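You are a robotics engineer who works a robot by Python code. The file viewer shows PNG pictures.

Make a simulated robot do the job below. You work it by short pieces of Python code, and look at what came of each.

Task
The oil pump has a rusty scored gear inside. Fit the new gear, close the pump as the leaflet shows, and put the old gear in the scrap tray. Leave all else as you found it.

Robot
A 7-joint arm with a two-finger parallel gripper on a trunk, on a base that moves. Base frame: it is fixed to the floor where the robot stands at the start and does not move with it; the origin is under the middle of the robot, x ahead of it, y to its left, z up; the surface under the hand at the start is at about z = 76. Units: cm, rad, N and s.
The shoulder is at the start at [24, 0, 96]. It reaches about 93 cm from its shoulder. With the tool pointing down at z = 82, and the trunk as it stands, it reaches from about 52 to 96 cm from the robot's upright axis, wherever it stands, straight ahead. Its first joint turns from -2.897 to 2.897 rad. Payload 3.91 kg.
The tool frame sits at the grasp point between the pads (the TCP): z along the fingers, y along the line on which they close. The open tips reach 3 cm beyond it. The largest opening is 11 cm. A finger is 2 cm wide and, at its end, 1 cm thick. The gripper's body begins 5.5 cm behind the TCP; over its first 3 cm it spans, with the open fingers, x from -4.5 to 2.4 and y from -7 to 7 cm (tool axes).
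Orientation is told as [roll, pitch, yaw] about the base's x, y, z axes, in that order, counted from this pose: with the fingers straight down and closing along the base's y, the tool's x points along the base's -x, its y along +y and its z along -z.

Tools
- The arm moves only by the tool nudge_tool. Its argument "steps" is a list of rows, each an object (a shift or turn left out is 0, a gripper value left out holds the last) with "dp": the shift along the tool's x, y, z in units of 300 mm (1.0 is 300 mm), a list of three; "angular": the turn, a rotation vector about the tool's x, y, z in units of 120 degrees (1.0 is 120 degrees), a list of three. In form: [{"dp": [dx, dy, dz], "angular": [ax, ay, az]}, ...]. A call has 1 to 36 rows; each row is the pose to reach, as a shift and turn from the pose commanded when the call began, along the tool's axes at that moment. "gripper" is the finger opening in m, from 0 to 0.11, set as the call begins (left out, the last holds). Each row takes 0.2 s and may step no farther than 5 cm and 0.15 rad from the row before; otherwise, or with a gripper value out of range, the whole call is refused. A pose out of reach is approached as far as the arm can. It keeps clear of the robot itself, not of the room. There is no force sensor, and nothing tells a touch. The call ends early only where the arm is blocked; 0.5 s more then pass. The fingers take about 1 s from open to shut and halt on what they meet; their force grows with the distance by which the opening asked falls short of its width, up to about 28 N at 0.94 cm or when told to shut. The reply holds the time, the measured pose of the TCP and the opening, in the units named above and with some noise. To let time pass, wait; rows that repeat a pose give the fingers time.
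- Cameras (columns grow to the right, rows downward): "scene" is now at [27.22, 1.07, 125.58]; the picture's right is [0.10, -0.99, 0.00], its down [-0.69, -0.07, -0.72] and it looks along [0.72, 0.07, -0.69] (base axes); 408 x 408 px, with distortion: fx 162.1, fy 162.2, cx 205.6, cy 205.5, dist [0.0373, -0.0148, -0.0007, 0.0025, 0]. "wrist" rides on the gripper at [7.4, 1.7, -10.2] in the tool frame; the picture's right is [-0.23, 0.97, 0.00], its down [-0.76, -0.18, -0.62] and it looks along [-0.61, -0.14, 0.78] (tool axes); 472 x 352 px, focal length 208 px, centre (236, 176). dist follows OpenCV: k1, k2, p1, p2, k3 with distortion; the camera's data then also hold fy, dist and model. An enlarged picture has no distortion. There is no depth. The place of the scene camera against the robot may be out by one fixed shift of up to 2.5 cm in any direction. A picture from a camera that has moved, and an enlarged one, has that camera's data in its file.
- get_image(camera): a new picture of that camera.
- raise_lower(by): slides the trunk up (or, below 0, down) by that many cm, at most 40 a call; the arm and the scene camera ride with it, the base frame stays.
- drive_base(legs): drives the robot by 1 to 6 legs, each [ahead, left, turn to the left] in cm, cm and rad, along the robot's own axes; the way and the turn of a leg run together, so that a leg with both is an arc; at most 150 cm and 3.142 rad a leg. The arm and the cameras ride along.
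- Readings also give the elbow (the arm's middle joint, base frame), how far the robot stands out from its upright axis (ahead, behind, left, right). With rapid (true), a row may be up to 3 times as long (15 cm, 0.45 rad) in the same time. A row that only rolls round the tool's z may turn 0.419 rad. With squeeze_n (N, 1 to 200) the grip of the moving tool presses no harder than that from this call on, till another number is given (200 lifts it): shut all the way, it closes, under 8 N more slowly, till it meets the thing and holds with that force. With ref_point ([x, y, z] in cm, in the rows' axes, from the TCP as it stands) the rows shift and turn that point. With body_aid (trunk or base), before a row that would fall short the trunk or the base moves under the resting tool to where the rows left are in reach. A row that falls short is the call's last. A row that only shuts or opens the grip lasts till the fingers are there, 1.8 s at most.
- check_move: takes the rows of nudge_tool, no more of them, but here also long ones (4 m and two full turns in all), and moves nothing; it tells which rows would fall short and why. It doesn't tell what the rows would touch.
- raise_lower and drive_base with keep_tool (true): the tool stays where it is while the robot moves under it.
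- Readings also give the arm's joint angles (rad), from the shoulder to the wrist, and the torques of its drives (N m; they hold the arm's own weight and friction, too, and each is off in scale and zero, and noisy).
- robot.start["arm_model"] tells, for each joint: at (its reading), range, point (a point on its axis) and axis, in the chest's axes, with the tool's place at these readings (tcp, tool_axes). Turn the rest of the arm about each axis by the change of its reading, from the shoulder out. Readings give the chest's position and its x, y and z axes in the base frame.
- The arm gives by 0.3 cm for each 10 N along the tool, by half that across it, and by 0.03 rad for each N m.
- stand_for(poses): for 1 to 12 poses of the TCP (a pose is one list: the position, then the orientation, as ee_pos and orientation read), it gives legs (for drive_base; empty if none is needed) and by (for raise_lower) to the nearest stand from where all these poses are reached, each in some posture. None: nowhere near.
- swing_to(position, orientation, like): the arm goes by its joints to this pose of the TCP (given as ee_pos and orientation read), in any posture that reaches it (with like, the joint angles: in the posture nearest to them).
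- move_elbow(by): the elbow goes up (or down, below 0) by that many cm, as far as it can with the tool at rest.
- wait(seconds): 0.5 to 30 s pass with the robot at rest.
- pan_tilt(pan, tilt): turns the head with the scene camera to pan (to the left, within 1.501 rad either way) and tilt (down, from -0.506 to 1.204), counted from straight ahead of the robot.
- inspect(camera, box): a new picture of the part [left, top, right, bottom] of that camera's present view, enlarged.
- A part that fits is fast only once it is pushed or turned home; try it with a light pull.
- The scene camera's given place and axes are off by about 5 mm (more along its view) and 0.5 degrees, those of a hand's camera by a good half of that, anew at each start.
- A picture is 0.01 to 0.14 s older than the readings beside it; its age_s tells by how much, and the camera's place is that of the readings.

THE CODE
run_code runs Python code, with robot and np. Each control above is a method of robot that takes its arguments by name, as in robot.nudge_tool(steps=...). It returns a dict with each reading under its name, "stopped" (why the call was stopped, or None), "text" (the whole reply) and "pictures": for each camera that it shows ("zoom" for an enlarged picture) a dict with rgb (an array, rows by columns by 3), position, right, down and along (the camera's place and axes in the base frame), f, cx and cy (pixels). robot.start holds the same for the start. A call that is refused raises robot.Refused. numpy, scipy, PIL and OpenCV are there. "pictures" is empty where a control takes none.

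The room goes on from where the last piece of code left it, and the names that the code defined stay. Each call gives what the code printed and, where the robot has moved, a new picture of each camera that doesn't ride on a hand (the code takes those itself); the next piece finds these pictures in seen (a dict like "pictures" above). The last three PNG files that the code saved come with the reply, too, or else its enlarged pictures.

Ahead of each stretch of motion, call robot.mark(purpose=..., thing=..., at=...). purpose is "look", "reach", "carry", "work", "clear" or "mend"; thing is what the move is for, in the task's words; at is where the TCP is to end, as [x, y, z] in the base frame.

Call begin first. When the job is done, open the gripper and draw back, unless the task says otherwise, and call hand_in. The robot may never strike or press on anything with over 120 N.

Request:
begin()

```text
The code runs in /workdir/runs/start0.
t: 0.0
ee_pos: [66.46, 5.19, 101.22]
orientation: [-0.001, 0.001, 0.001]
finger_gap: 11.0
joint angles: [-1.089, 1.871, 1.112, 1.815, 1.145, 1.916, 2.271]
joint torques: [0.26, 13.96, -7.59, -3.3, 0.12, -0.11, -0.04]
elbow: [42.38, 28.52, 108.37]
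trunk travel left (down, up): [-47.5, 20.7]
robot x, y, heading: [-0.04, 0.31, 0.001]
stands out: [71.6, 34.0, 35.4, 34.0]
chest position: [13.96, 0.02, 96.03]
chest axes: [[1.0, 0.0, 0.0], [0.0, 1.0, 0.0], [0.0, 0.0, 1.0]]
head pan, tilt: [0.105, 0.766]
at 0 s; pictures: scene
```

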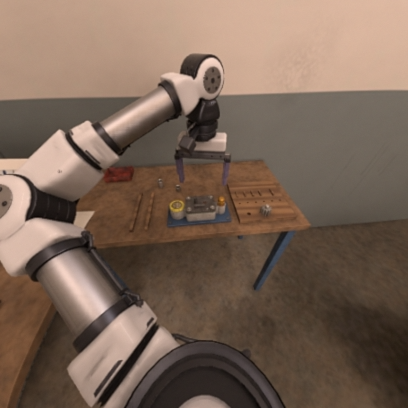

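```python
from PIL import Image
import cv2
print(robot.start.keys())
print(robot.start['arm_model'])
def save(p,name,scale=1):
    im=Image.fromarray(np.asarray(p['rgb']).astype(np.uint8))
    if scale!=1: im=im.resize((int(im.width*scale),int(im.height*scale)),Image.LANCZOS)
    im.save(name)
r=robot.inspect(camera='scene',box=[150,150,310,250]); z=r['pictures']['zoom']; print({k:v for k,v in z.items() if k!='rgb'}, z['rgb'].shape); save(z,'a.png',2)
r=robot.get_image(camera='wrist'); w=r['pictures']['wrist']; print({k:v for k,v in w.items() if k!='rgb'}); save(w,'b.png',2)
print(r['text'])
r=robot.inspect(camera='scene',box=[0,130,200,330]); save(r['pictures']['zoom'],'c.png',2)
```

```text
dict_keys(['stopped', 'text', 't', 'ee_pos', 'orientation', 'finger_gap', 'joint angles', 'joint torques', 'elbow', 'trunk travel left (down, up)', 'robot x, y, heading', 'stands out', 'chest position', 'chest axes', 'head pan, tilt', 'pictures', 'arm_model'])
{'at': [-1.08943, 1.87047, 1.11177, 1.81444, 1.14494, 1.91707, 2.27067], 'range': [[-2.86234, 2.86234], [-1.15192, 2.16421], [-2.56563, 2.56563], [0.03491, 2.56563], [-2.86234, 2.86234], [-2.00713, 2.00713], [-3.00197, 3.00197]], 'point': [[10.0, 0.0, 10.0], [10.0, 0.0, 0.0], [14.78, 9.15, 3.19], [28.51, 28.61, 12.12], [37.63, 22.77, 17.41], [52.46, 5.15, 25.72], [52.46, 5.15, 18.72]], 'axis': [[0.0, 0.0, -1.0], [0.8864, -0.463, 0.0], [0.4424, 0.8468, 0.2953], [0.5153, 0.0295, -0.8565], [0.6056, -0.7196, 0.3396], [0.7651, 0.6439, 0.0001], [0.0003, -0.0001, -1.0]], 'slides': [False, False, False, False, False, False, False], 'tcp': [52.46, 5.15, 5.22], 'tool_axes': [[-1.0, 0.0003, -0.0003], [0.0003, 1.0, -0.0001], [0.0003, -0.0001, -1.0]]}
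{'position': array([ 27.22,   1.07, 125.58]), 'right': array([ 0.1041, -0.9946,  0.    ]), 'down': array([-0.6893, -0.0721, -0.7209]), 'along': array([ 0.717 ,  0.075 , -0.6931]), 'f': 418.3, 'cx': 143.2, 'cy': 217.8, 'age_s': 0.045} (408, 408, 3)
{'position': array([ 59.09,   6.8 , 111.42]), 'right': array([ 0.2263,  0.9741, -0.0013]), 'down': array([ 0.7622, -0.1763,  0.6228]), 'along': array([ 0.6065, -0.1419, -0.7824]), 'f': 208.0, 'cx': 236.0, 'cy': 176.0, 'age_s': 0.017}
taken
at 0 s; pictures: a.png, b.png, c.png
```

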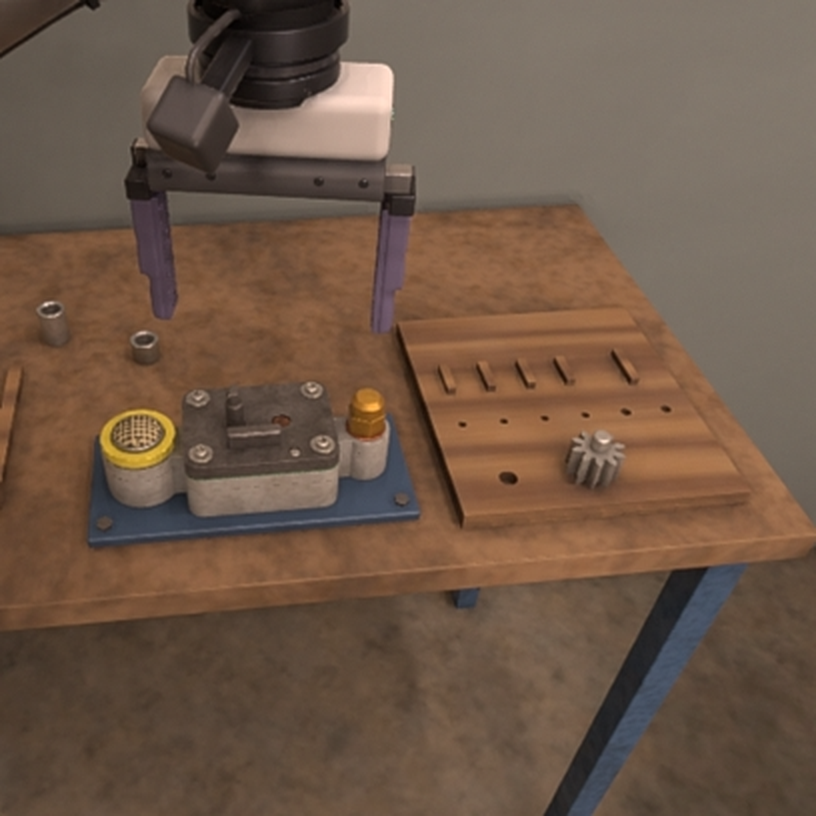

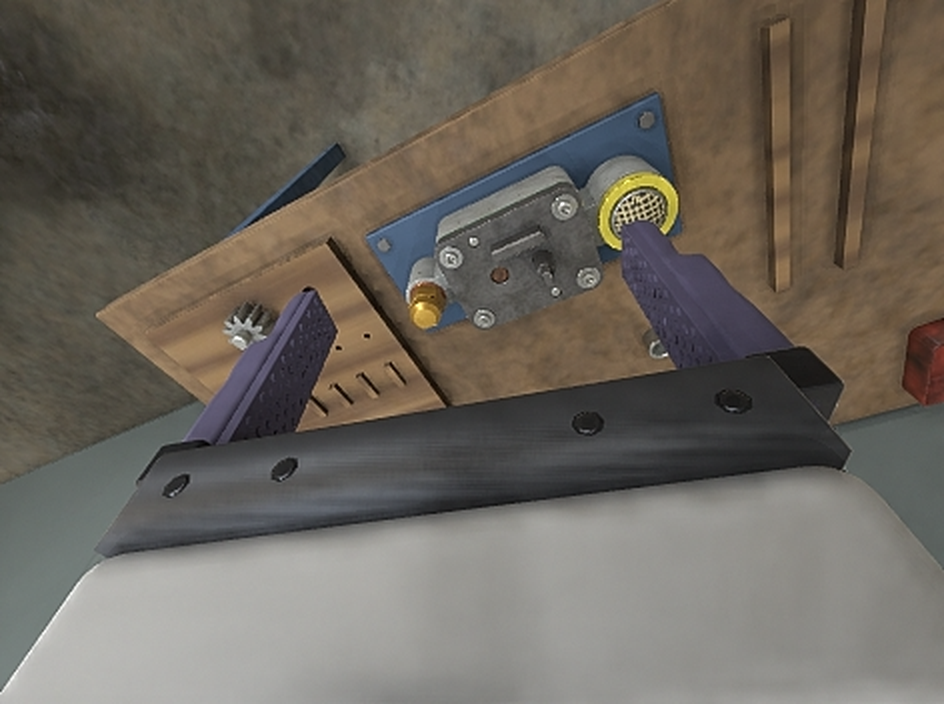

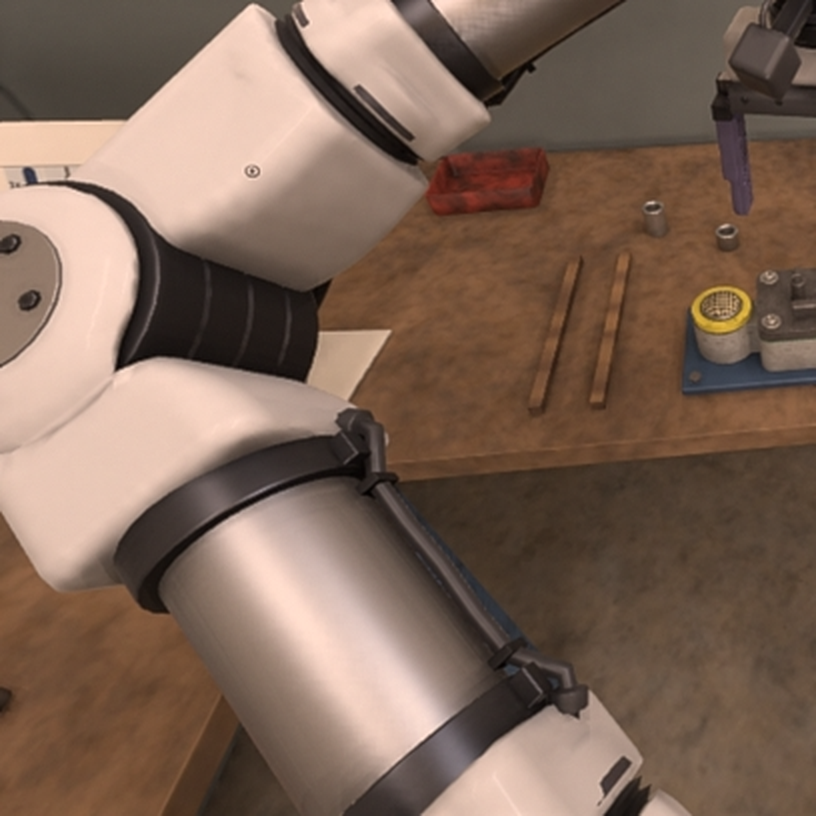

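```python
r=robot.inspect(camera='scene',box=[162,175,232,245]); z1=r['pictures']['zoom']; save(z1,'a.png',2.4)
r=robot.inspect(camera='scene',box=[225,170,305,250]); z2=r['pictures']['zoom']; save(z2,'b.png',2.4)
r=robot.inspect(camera='wrist',box=[180,40,350,170]); z3=r['pictures']['zoom']; save(z3,'c.png',2.4); print(z3['rgb'].shape)
```

```text
(352, 472, 3)
at 0 s; pictures: a.png, b.png, c.png
```

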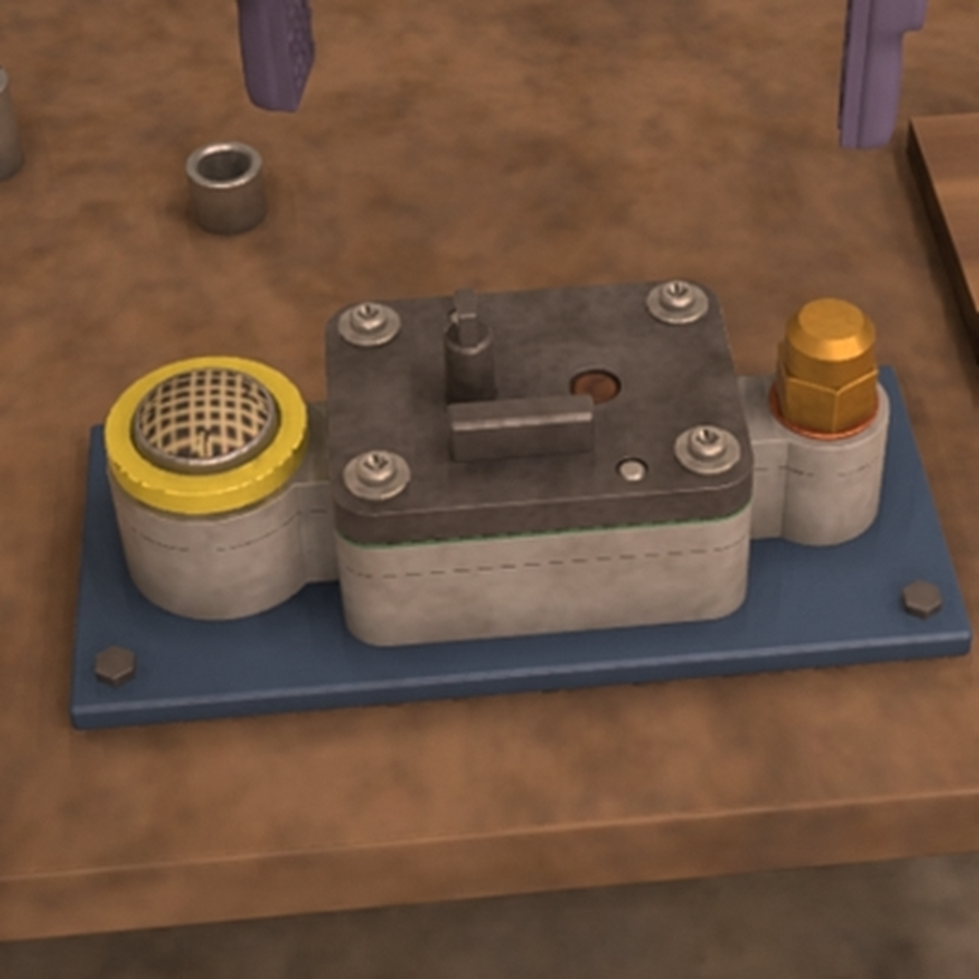

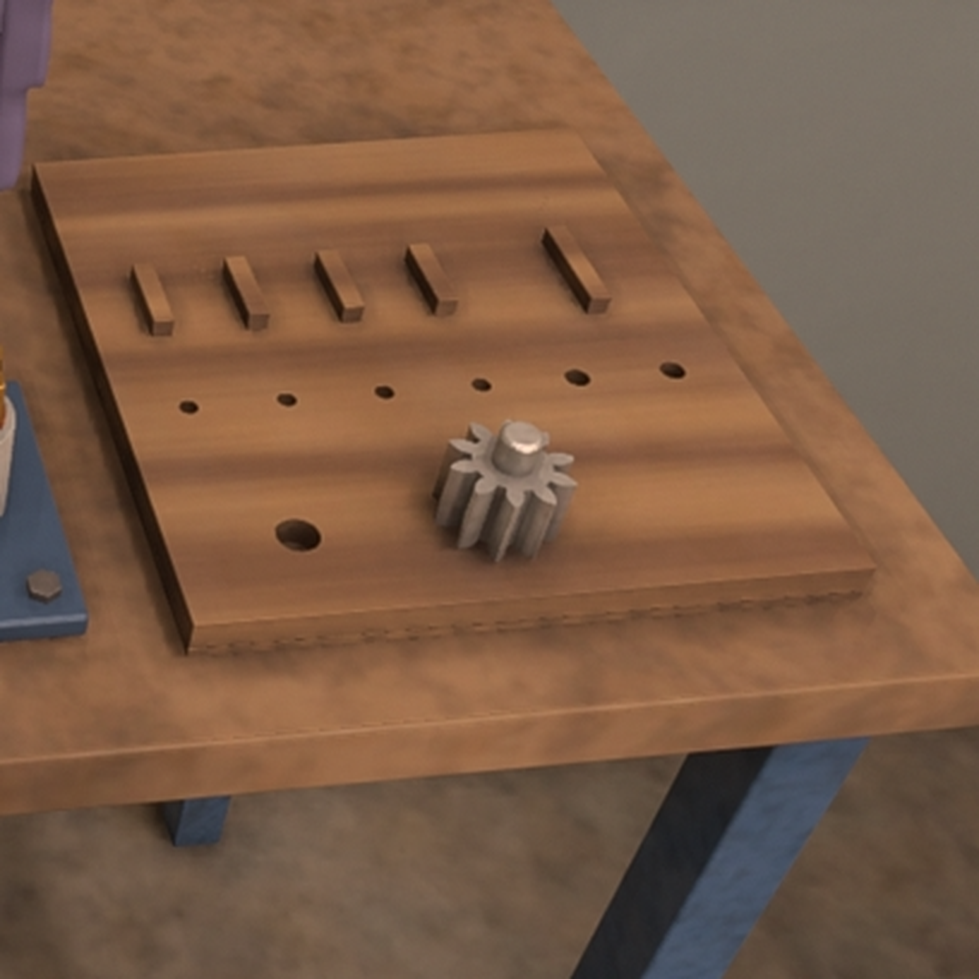

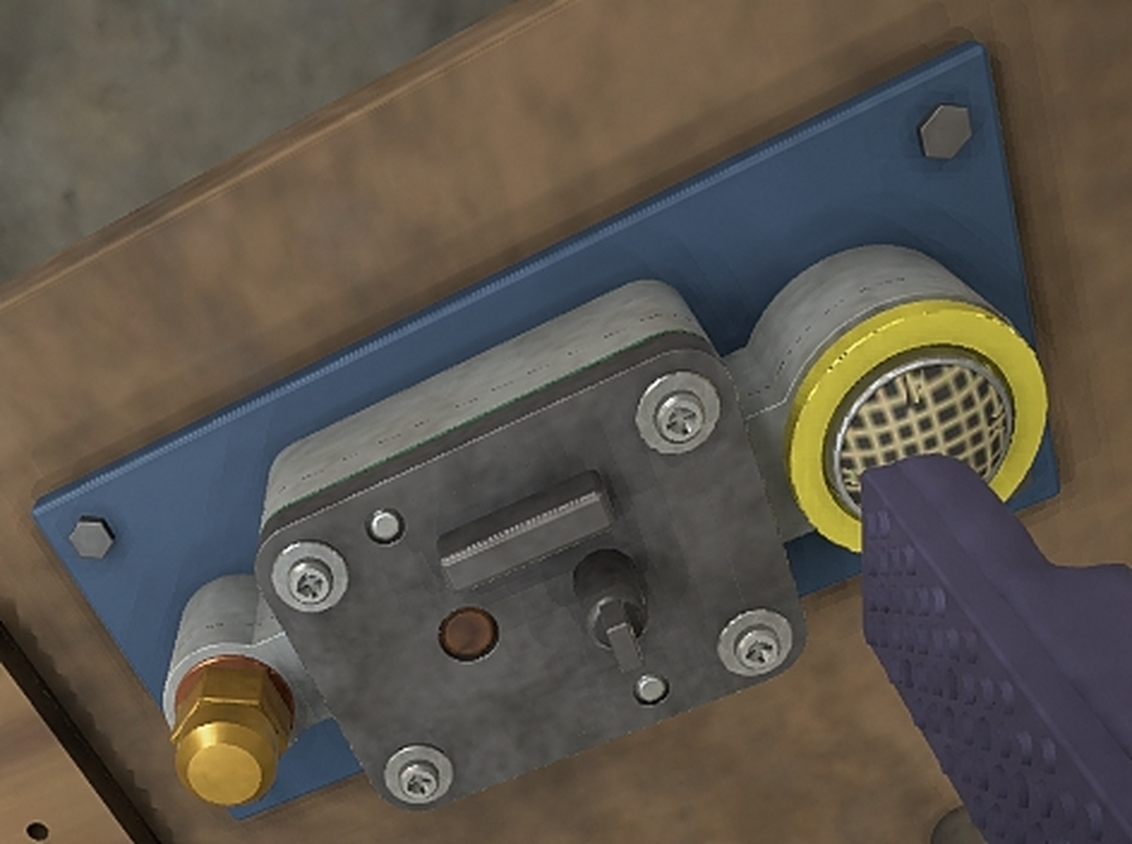

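```python
robot.mark(purpose='look',thing='leaflet',at=[66.46,5.19,101.22])
r=robot.pan_tilt(pan=0.95,tilt=0.65); print(r['text'])
r=robot.get_image(camera='scene'); s=r['pictures']['scene']; save(s,'a.png',2.4)
```

```text
t: 1.6
ee_pos: [66.46, 5.19, 101.22]
orientation: [-0.001, 0.001, 0.001]
finger_gap: 11.0
joint angles: [-1.089, 1.871, 1.112, 1.815, 1.145, 1.916, 2.271]
joint torques: [0.08, 14.14, -7.2, -3.21, 0.13, 0.03, -0.07]
elbow: [42.38, 28.52, 108.37]
trunk travel left (down, up): [-47.5, 20.7]
robot x, y, heading: [-0.04, 0.31, 0.001]
stands out: [71.6, 34.0, 35.4, 34.0]
chest position: [13.96, 0.02, 96.03]
chest axes: [[1.0, 0.0, 0.0], [0.0, 1.0, 0.0], [0.0, 0.0, 1.0]]
head pan, tilt: [0.949, 0.651]
at 2 s; pictures: scene, a.png
```

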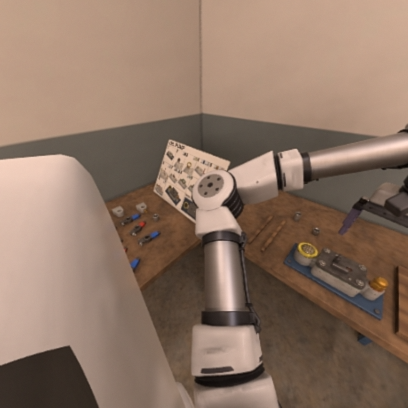

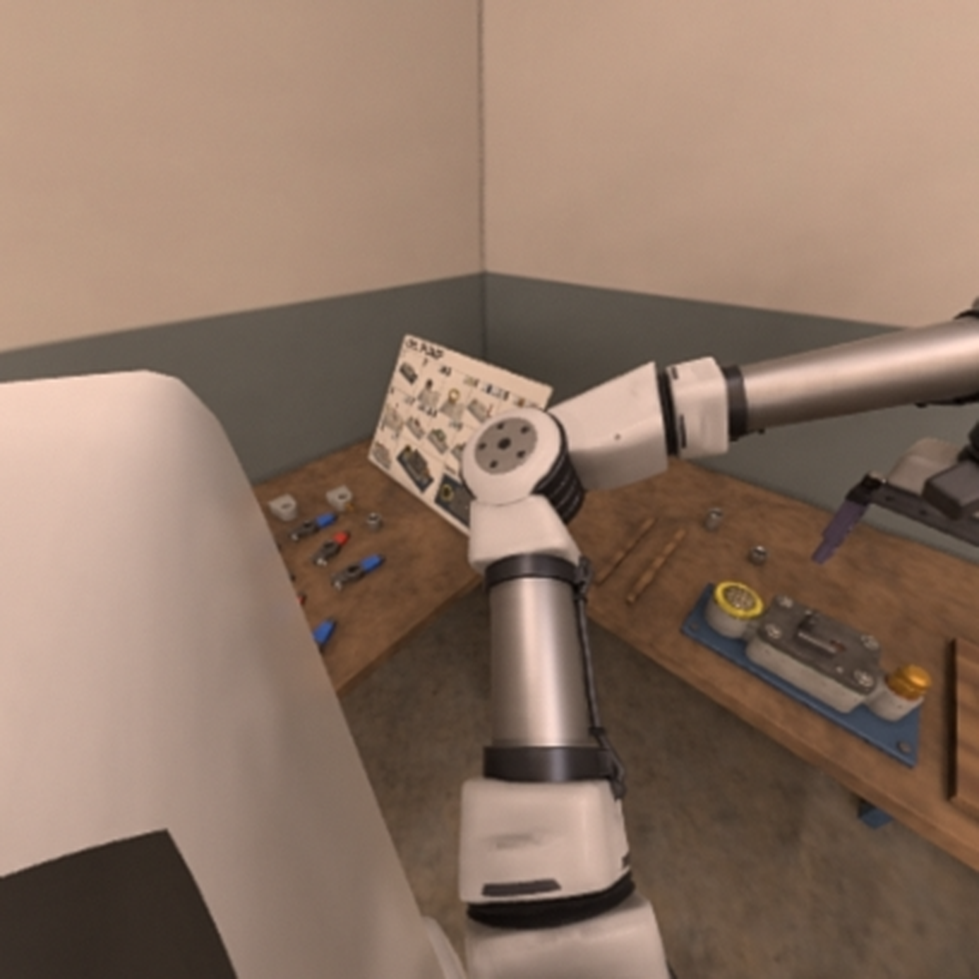

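```python
robot.mark(purpose='look',thing='leaflet',at=[66.46,5.19,101.22])
r=robot.move_elbow(by=-12); print(r['text'])
r=robot.inspect(camera='scene',box=[145,135,245,235]); zl=r['pictures']['zoom']; save(zl,'a.png',2.4)
r=robot.inspect(camera='scene',box=[90,190,190,290]); zt=r['pictures']['zoom']; save(zt,'b.png',2.4)
```

```text
t: 2.4
ee_pos: [66.45, 5.19, 101.27]
orientation: [-0.001, -0.001, 0.001]
finger_gap: 11.0
joint angles: [-1.044, 1.792, 1.049, 1.812, 1.201, 2.004, 2.232]
joint torques: [0.23, 15.06, -7.37, -2.45, 0.18, -0.17, -0.13]
elbow: [44.32, 28.19, 105.36]
out of reach, approached as far as the arm can: row 1
trunk travel left (down, up): [-47.5, 20.7]
robot x, y, heading: [-0.04, 0.31, 0.001]
stands out: [71.5, 34.0, 35.5, 34.0]
chest position: [14.06, -0.08, 95.78]
chest axes: [[1.0, 0.0, 0.0002], [0.0, 1.0, 0.0], [-0.0002, 0.0, 1.0]]
head pan, tilt: [0.951, 0.651]
at 2 s; pictures: scene, a.png, b.png
```

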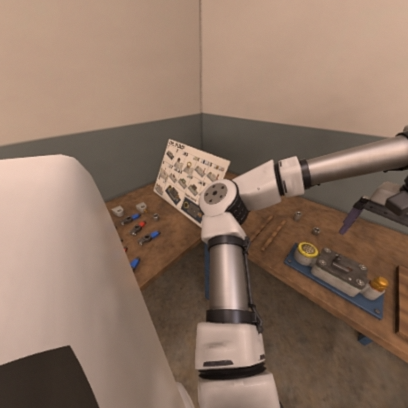

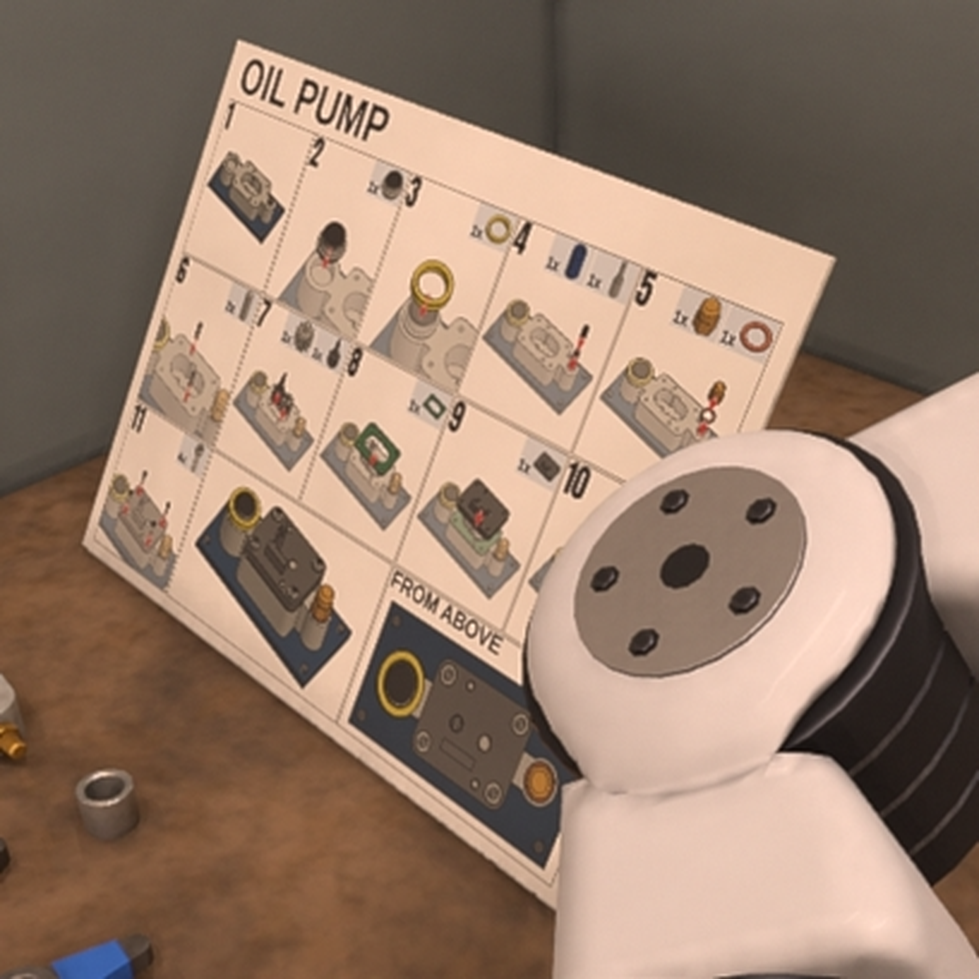

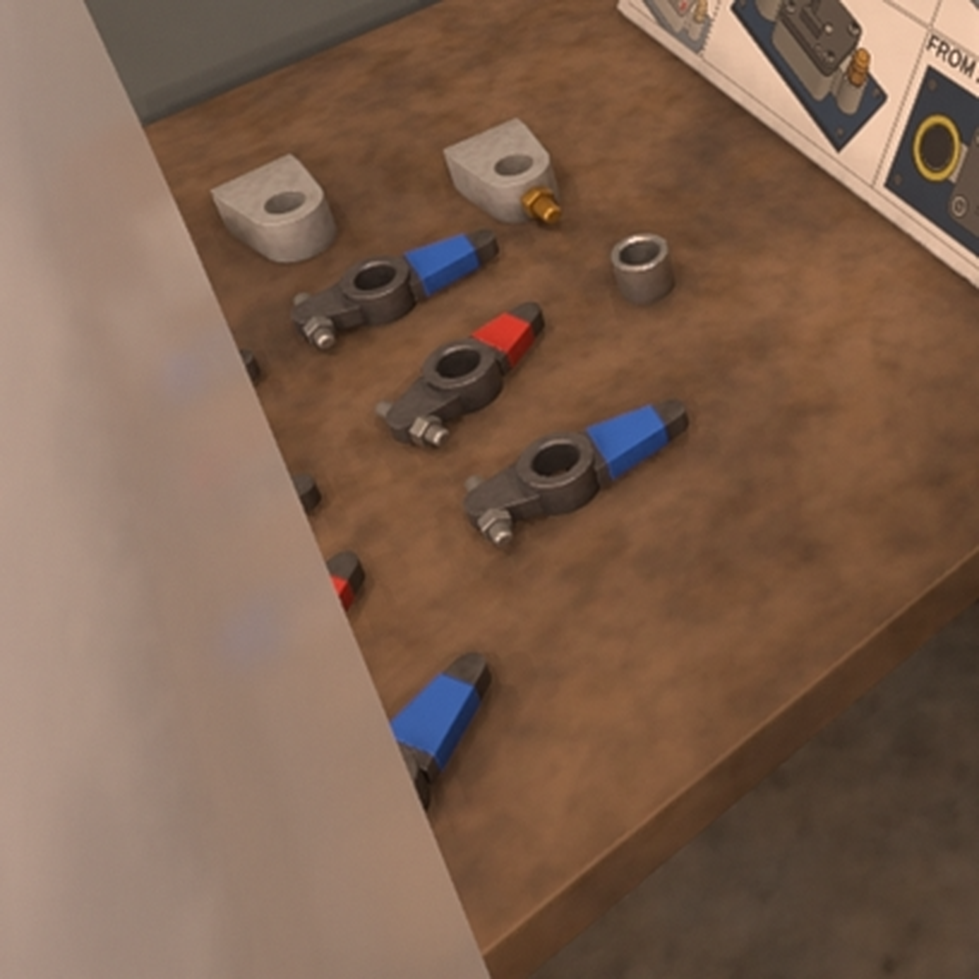

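```python
r=robot.inspect(camera='scene',box=[150,158,190,198]); save(r['pictures']['zoom'],'a.png',2.4)
r=robot.inspect(camera='scene',box=[175,165,215,205]); save(r['pictures']['zoom'],'b.png',2.4)
r=robot.inspect(camera='scene',box=[165,185,205,225]); save(r['pictures']['zoom'],'c.png',2.4)
```

```text
at 2 s; pictures: a.png, b.png, c.png
```

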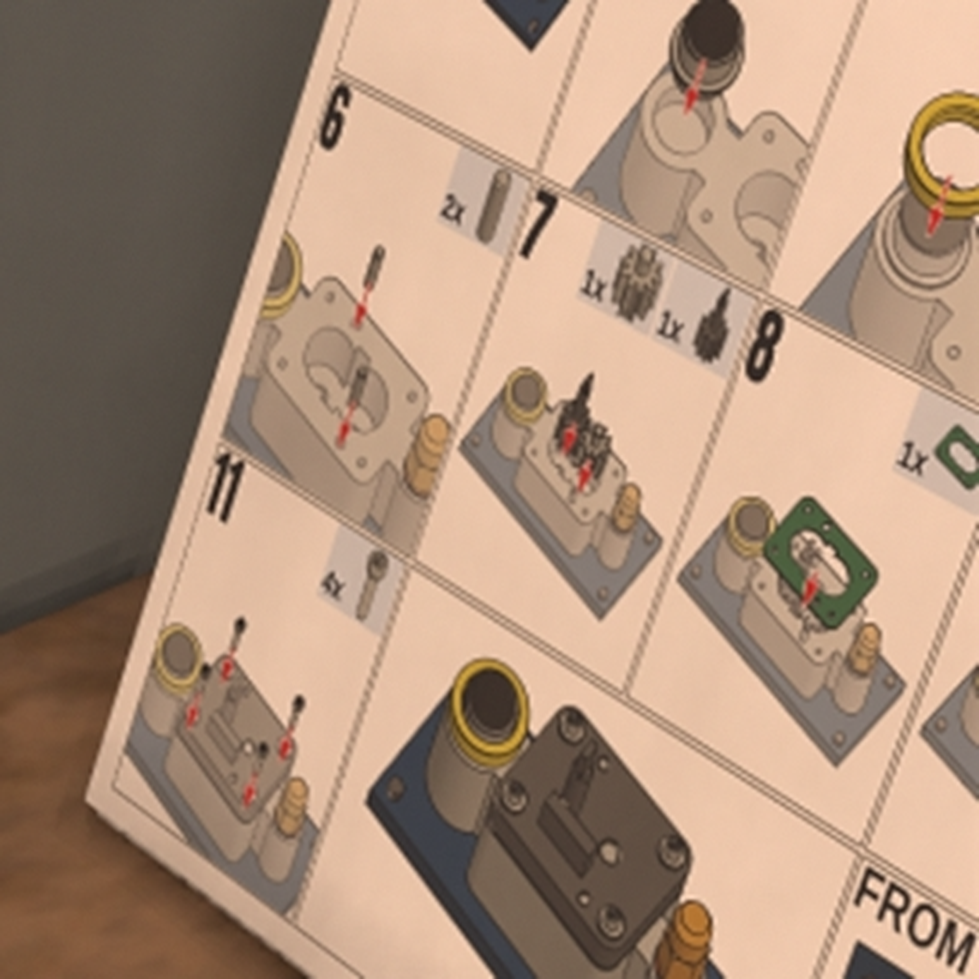

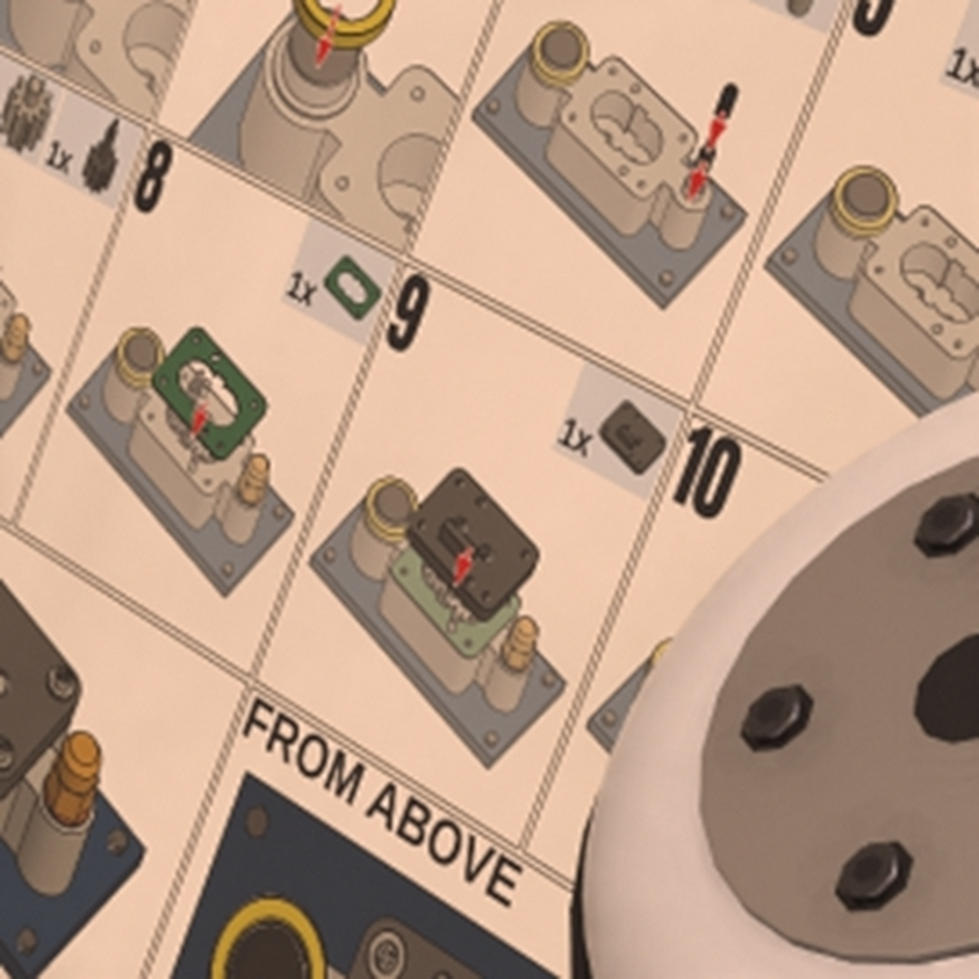

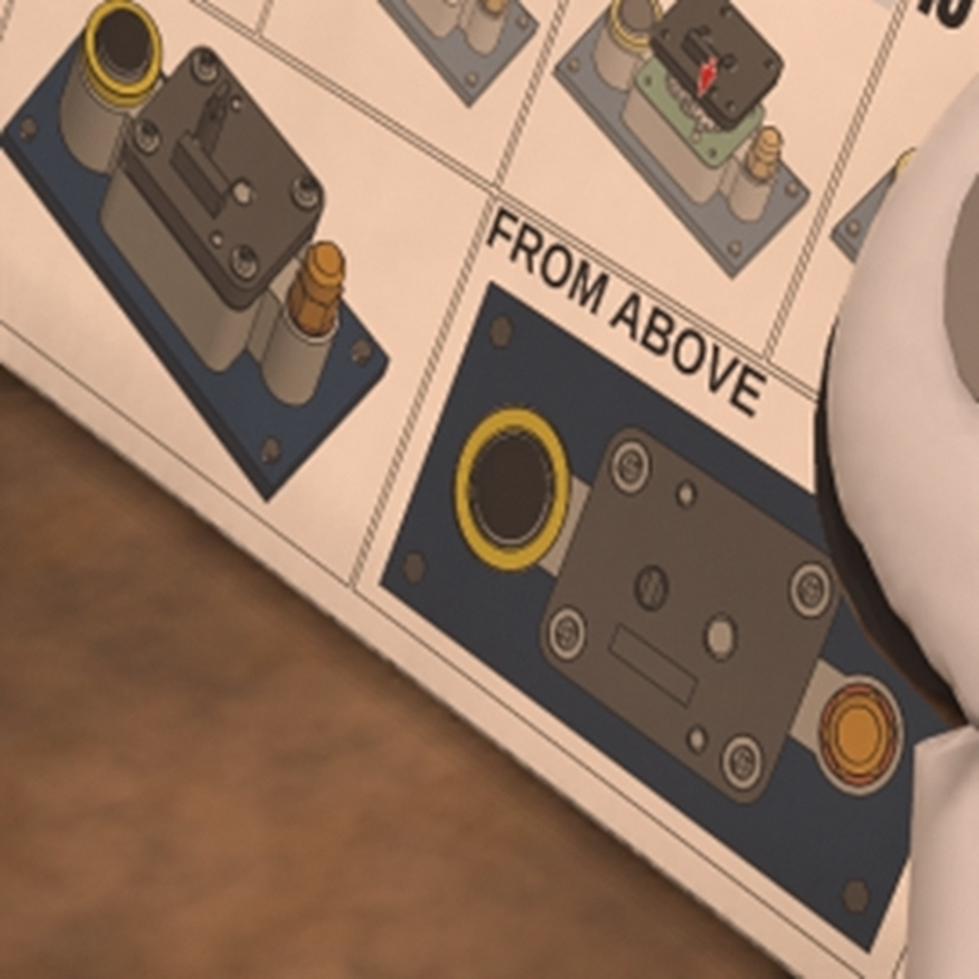

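```python
robot.mark(purpose='look',thing='side bench',at=[66.46,5.19,101.22])
r=robot.pan_tilt(pan=1.5,tilt=0.65); print(r['text'])
r=robot.get_image(camera='scene'); s=r['pictures']['scene']; print({k:v for k,v in s.items() if k!='rgb'}); save(s,'a.png',2.4)
```

```text
t: 3.8
ee_pos: [66.46, 5.19, 101.22]
orientation: [-0.001, 0.001, 0.001]
finger_gap: 11.0
joint angles: [-1.044, 1.792, 1.049, 1.812, 1.201, 2.004, 2.232]
joint torques: [-0.03, 14.67, -7.19, -2.71, 0.1, -0.08, -0.17]
elbow: [44.32, 28.19, 105.36]
trunk travel left (down, up): [-47.5, 20.7]
robot x, y, heading: [-0.04, 0.31, 0.001]
stands out: [71.6, 34.0, 35.5, 34.0]
chest position: [14.07, -0.08, 95.78]
chest axes: [[1.0, 0.0, 0.0], [0.0, 1.0, 0.0], [0.0, 0.0, 1.0]]
head pan, tilt: [1.497, 0.651]
{'position': array([ 17.8 ,  10.92, 126.65]), 'right': array([ 0.9973, -0.0733,  0.    ]), 'down': array([-0.0444, -0.6038, -0.7959]), 'along': array([ 0.0583,  0.7937, -0.6055]), 'f': 162.1, 'cx': 205.6, 'cy': 205.5, 'fy': 162.2, 'dist': array([ 0.0373, -0.0148, -0.0007,  0.0025,  0.    ]), 'model': 'radial', 'age_s': 0.04}
at 4 s; pictures: scene, a.png
```

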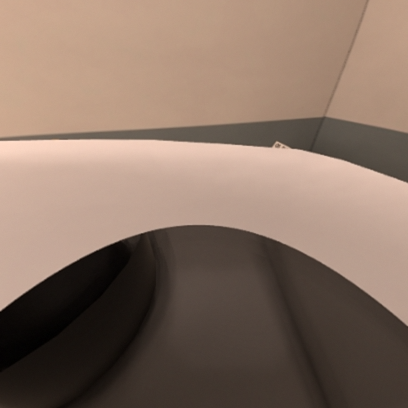

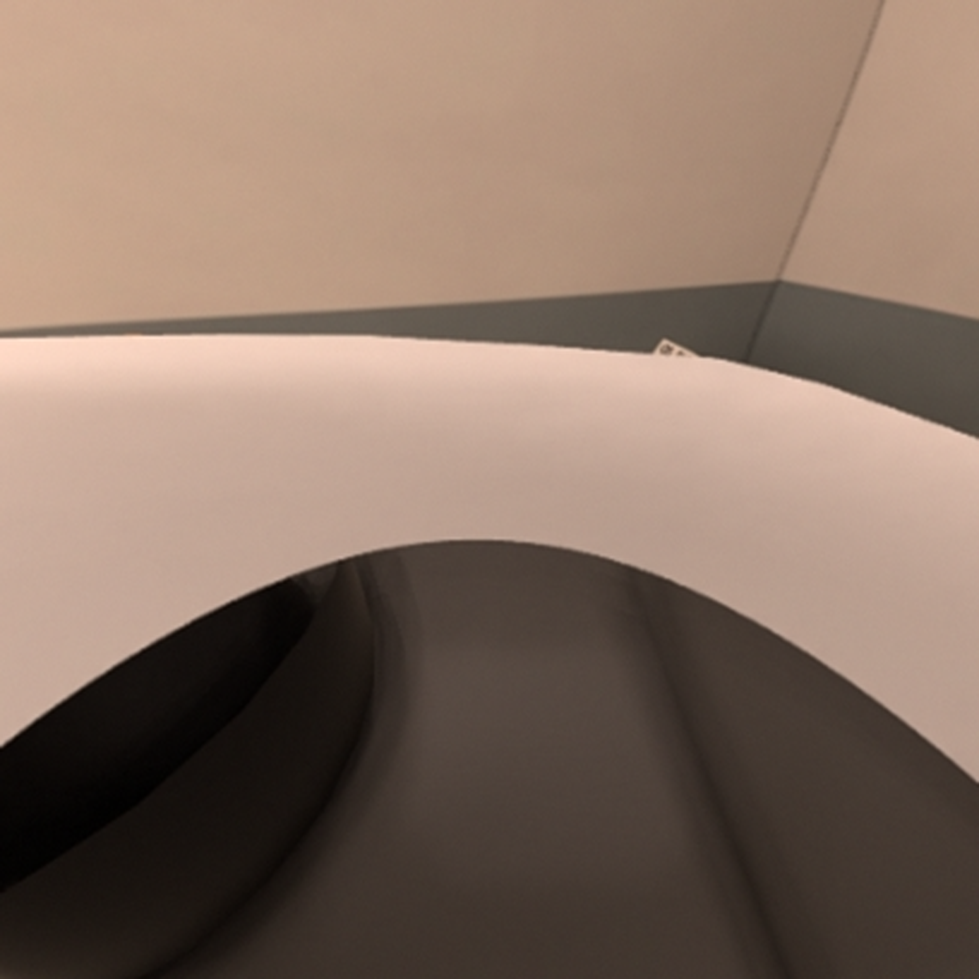

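```python
robot.mark(purpose='look',thing='oil pump',at=[66.46,5.19,101.22])
r=robot.pan_tilt(pan=0.2,tilt=0.8); print(r['text'])
r=robot.get_image(camera='scene'); s=r['pictures']['scene']; print({k:v for k,v in s.items() if k!='rgb'}); save(s,'a.png',2.4)
r=robot.inspect(camera='scene',box=[0,130,140,270]); save(r['pictures']['zoom'],'b.png',2.4)
r=robot.inspect(camera='scene',box=[0,240,160,400]); save(r['pictures']['zoom'],'c.png',2.4)
```

```text
t: 5.6
ee_pos: [66.46, 5.19, 101.22]
orientation: [-0.001, 0.001, 0.001]
finger_gap: 11.0
joint angles: [-1.044, 1.792, 1.049, 1.812, 1.201, 2.004, 2.232]
joint torques: [0.62, 14.84, -7.42, -2.21, 0.14, -0.09, -0.12]
elbow: [44.32, 28.19, 105.36]
trunk travel left (down, up): [-47.5, 20.7]
robot x, y, heading: [-0.04, 0.31, 0.001]
stands out: [71.6, 34.0, 35.5, 34.0]
chest position: [14.07, -0.08, 95.78]
chest axes: [[1.0, 0.0, 0.0], [0.0, 1.0, 0.0], [0.0, 0.0, 1.0]]
head pan, tilt: [0.199, 0.798]
{'position': array([ 26.86,   2.  , 125.1 ]), 'right': array([ 0.1983, -0.9801,  0.    ]), 'down': array([-0.7019, -0.142 , -0.698 ]), 'along': array([ 0.6841,  0.1384, -0.7161]), 'f': 162.1, 'cx': 205.6, 'cy': 205.5, 'fy': 162.2, 'dist': array([ 0.0373, -0.0148, -0.0007,  0.0025,  0.    ]), 'model': 'radial', 'age_s': 0.038}
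at 6 s; pictures: scene, a.png, b.png, c.png
```

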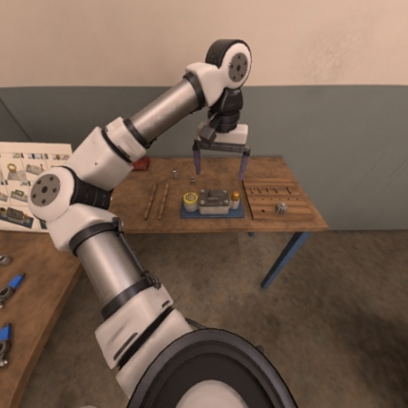

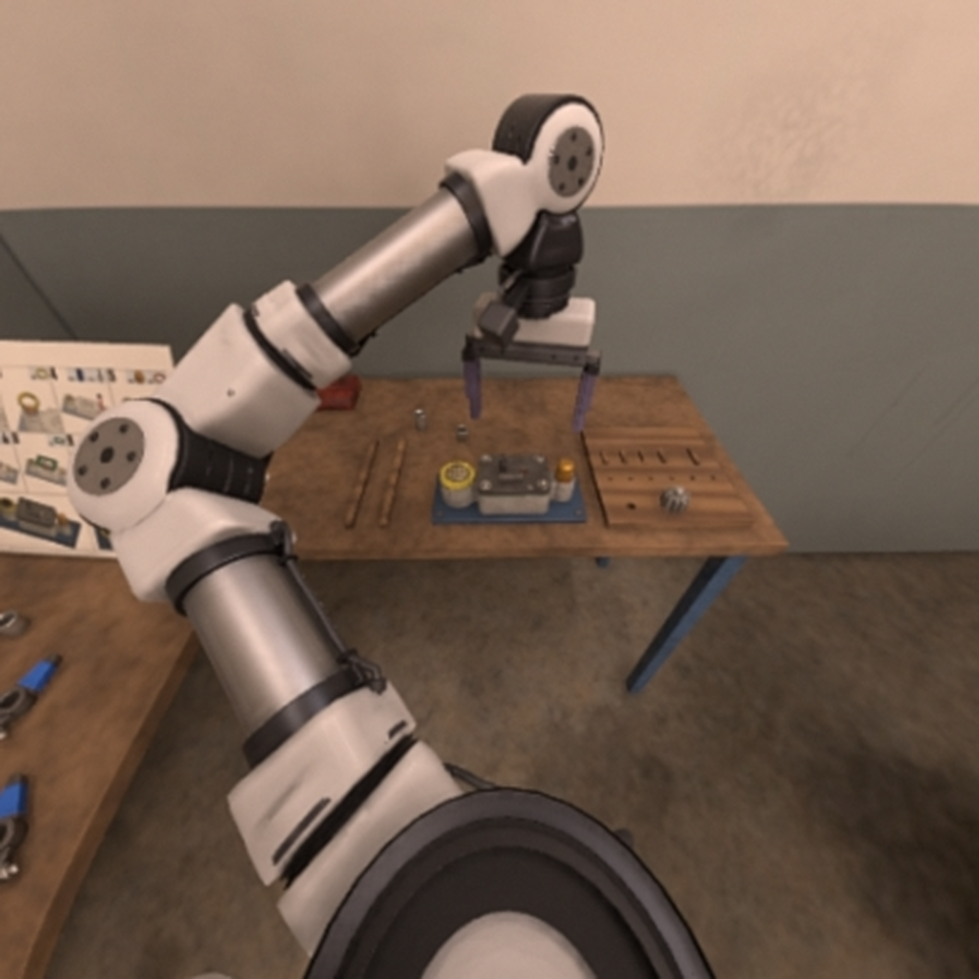

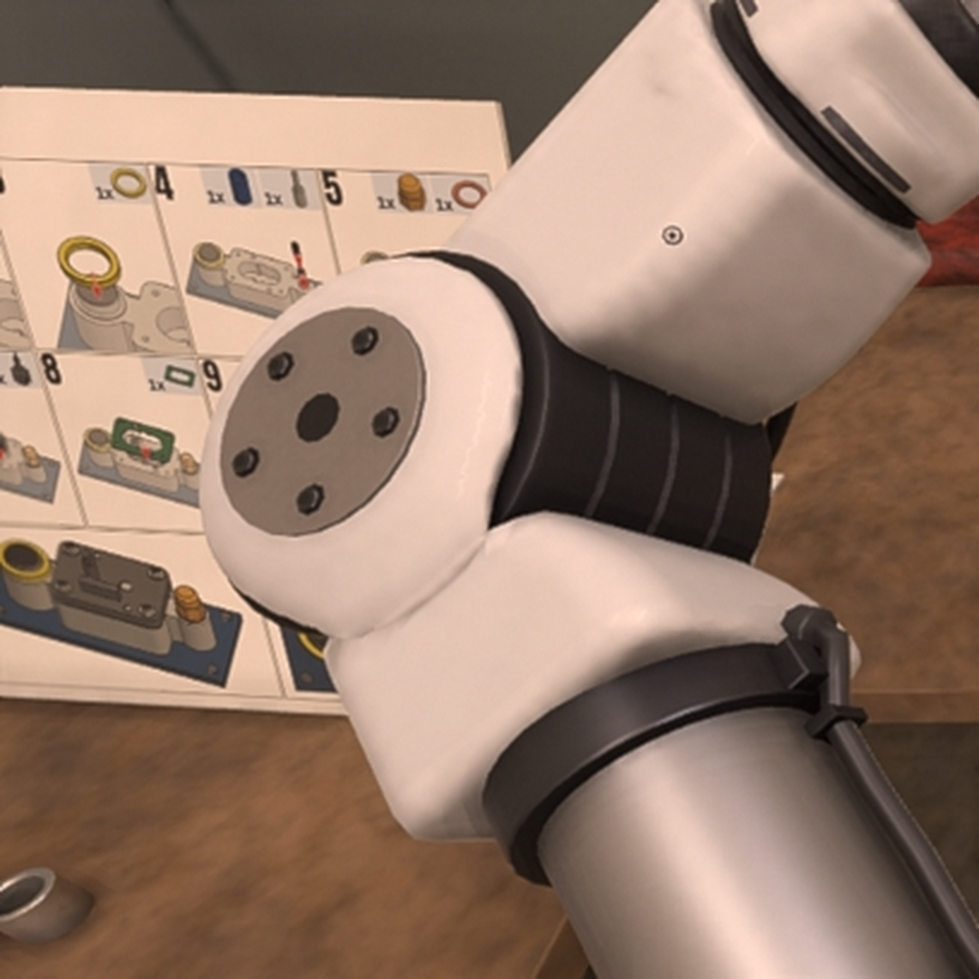

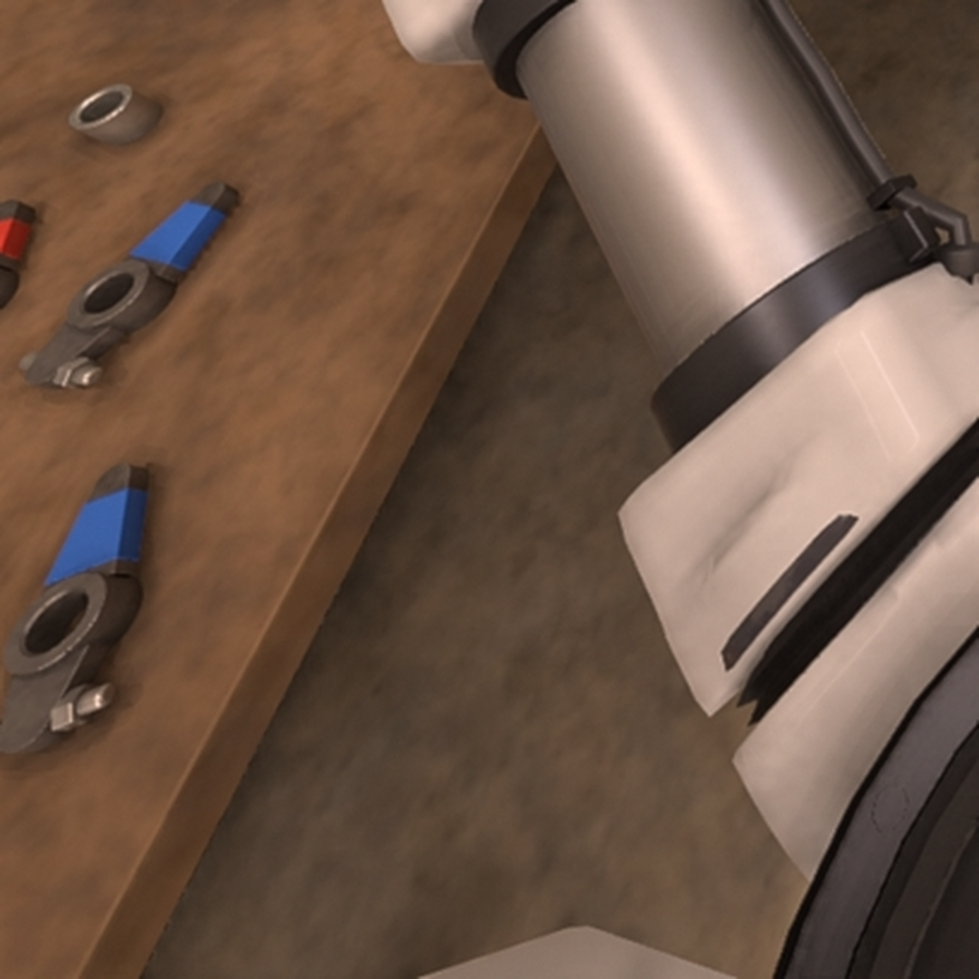

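```python
from scipy.spatial.transform import Rotation as Rot
from scipy.optimize import least_squares
np.set_printoptions(precision=3,suppress=True,linewidth=150)
def ray(p,u,v,s=1):
    # u,v in saved picture scaled by s (pixel-centre convention)
    u=(u+0.5)/s-0.5; v=(v+0.5)/s-0.5
    d=p['along']+p['right']*(u-p['cx'])/p['f']+p['down']*(v-p['cy'])/p.get('fy',p['f'])
    return np.array(p['position'],float),d/np.linalg.norm(d)
def onz(p,u,v,z,s=1):
    o,d=ray(p,u,v,s); return o+d*(z-o[2])/d[2]
def proj(p,X,s=1):
    d=np.array(X,float)-p['position']; zc=d@p['along']
    return np.array([(p['cx']+p['f']*(d@p['right'])/zc+0.5)*s-0.5,(p['cy']+p.get('fy',p['f'])*(d@p['down'])/zc+0.5)*s-0.5])
def tri(rays):
    A=np.zeros((3,3));b=np.zeros(3)
    for o,d in rays:
        M=np.eye(3)-np.outer(d,d);A+=M;b+=M@o
    X=np.linalg.solve(A,b)
    return X,[np.linalg.norm(np.cross(X-o,d)) for o,d in rays]
pts={'NL':((376,461),(681,421)),'NR':((707,438),(310,584)),'FL':((367,313),(759,650)),'FR':((677,291),(419,782)),'idler':((595,386),(468,634)),'dowN':((632,470),(384,526)),'boltL':((115,661),(946,130)),'boltR':((923,596),(91,538)),'cap':((830,317),(224,775))}
for k,(a,b) in pts.items():
    X,e=tri([ray(z1,*a,2.4),ray(z3,*b,2.4)]); print(k,X,np.round(e,2))
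r=robot.inspect(camera='wrist',box=[205,80,305,165]); z4=r['pictures']['zoom']; save(z4,'a.png',2.4)
r=robot.inspect(camera='scene',box=[193,182,238,217]); z5=r['pictures']['zoom']; save(z5,'b.png',2.4)
r=robot.inspect(camera='wrist',box=[90,120,230,225]); z6=r['pictures']['zoom']; save(z6,'c.png',2.4)
for z in (z4,z5,z6): print({k:v for k,v in z.items() if k!='rgb'})
```

```text
NL [70.865 11.508 81.524] [0.62 0.62]
NR [72.287  2.551 82.248] [0.61 0.61]
FL [77.169 12.922 81.335] [0.63 0.63]
FR [78.087  3.886 82.541] [0.6 0.6]
idler [74.882  5.895 81.414] [0.63 0.63]
dowN [71.707  4.509 81.323] [0.64 0.64]
boltL [67.876 19.051 75.418] [0.59 0.59]
boltR [72.157 -3.838 76.72 ] [0.59 0.59]
cap [75.741 -0.513 84.062] [0.59 0.59]
{'position': array([ 59.09,   6.8 , 111.42]), 'right': array([ 0.226,  0.974, -0.001]), 'down': array([ 0.762, -0.176,  0.623]), 'along': array([ 0.607, -0.142, -0.782]), 'f': 861.4, 'cx': 157.3, 'cy': 397.6, 'age_s': 0.044}
{'position': array([ 26.86,   2.  , 125.1 ]), 'right': array([ 0.198, -0.98 ,  0.   ]), 'down': array([-0.702, -0.142, -0.698]), 'along': array([ 0.684,  0.138, -0.716]), 'f': 1474.1, 'cx': 114.5, 'cy': 258.4, 'age_s': 0.038}
{'position': array([ 59.09,   6.8 , 111.42]), 'right': array([ 0.226,  0.974, -0.001]), 'down': array([ 0.762, -0.176,  0.623]), 'along': array([ 0.607, -0.142, -0.782]), 'f': 697.3, 'cx': 490.8, 'cy': 187.7, 'age_s': 0.044}
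at 6 s; pictures: a.png, b.png, c.png
```

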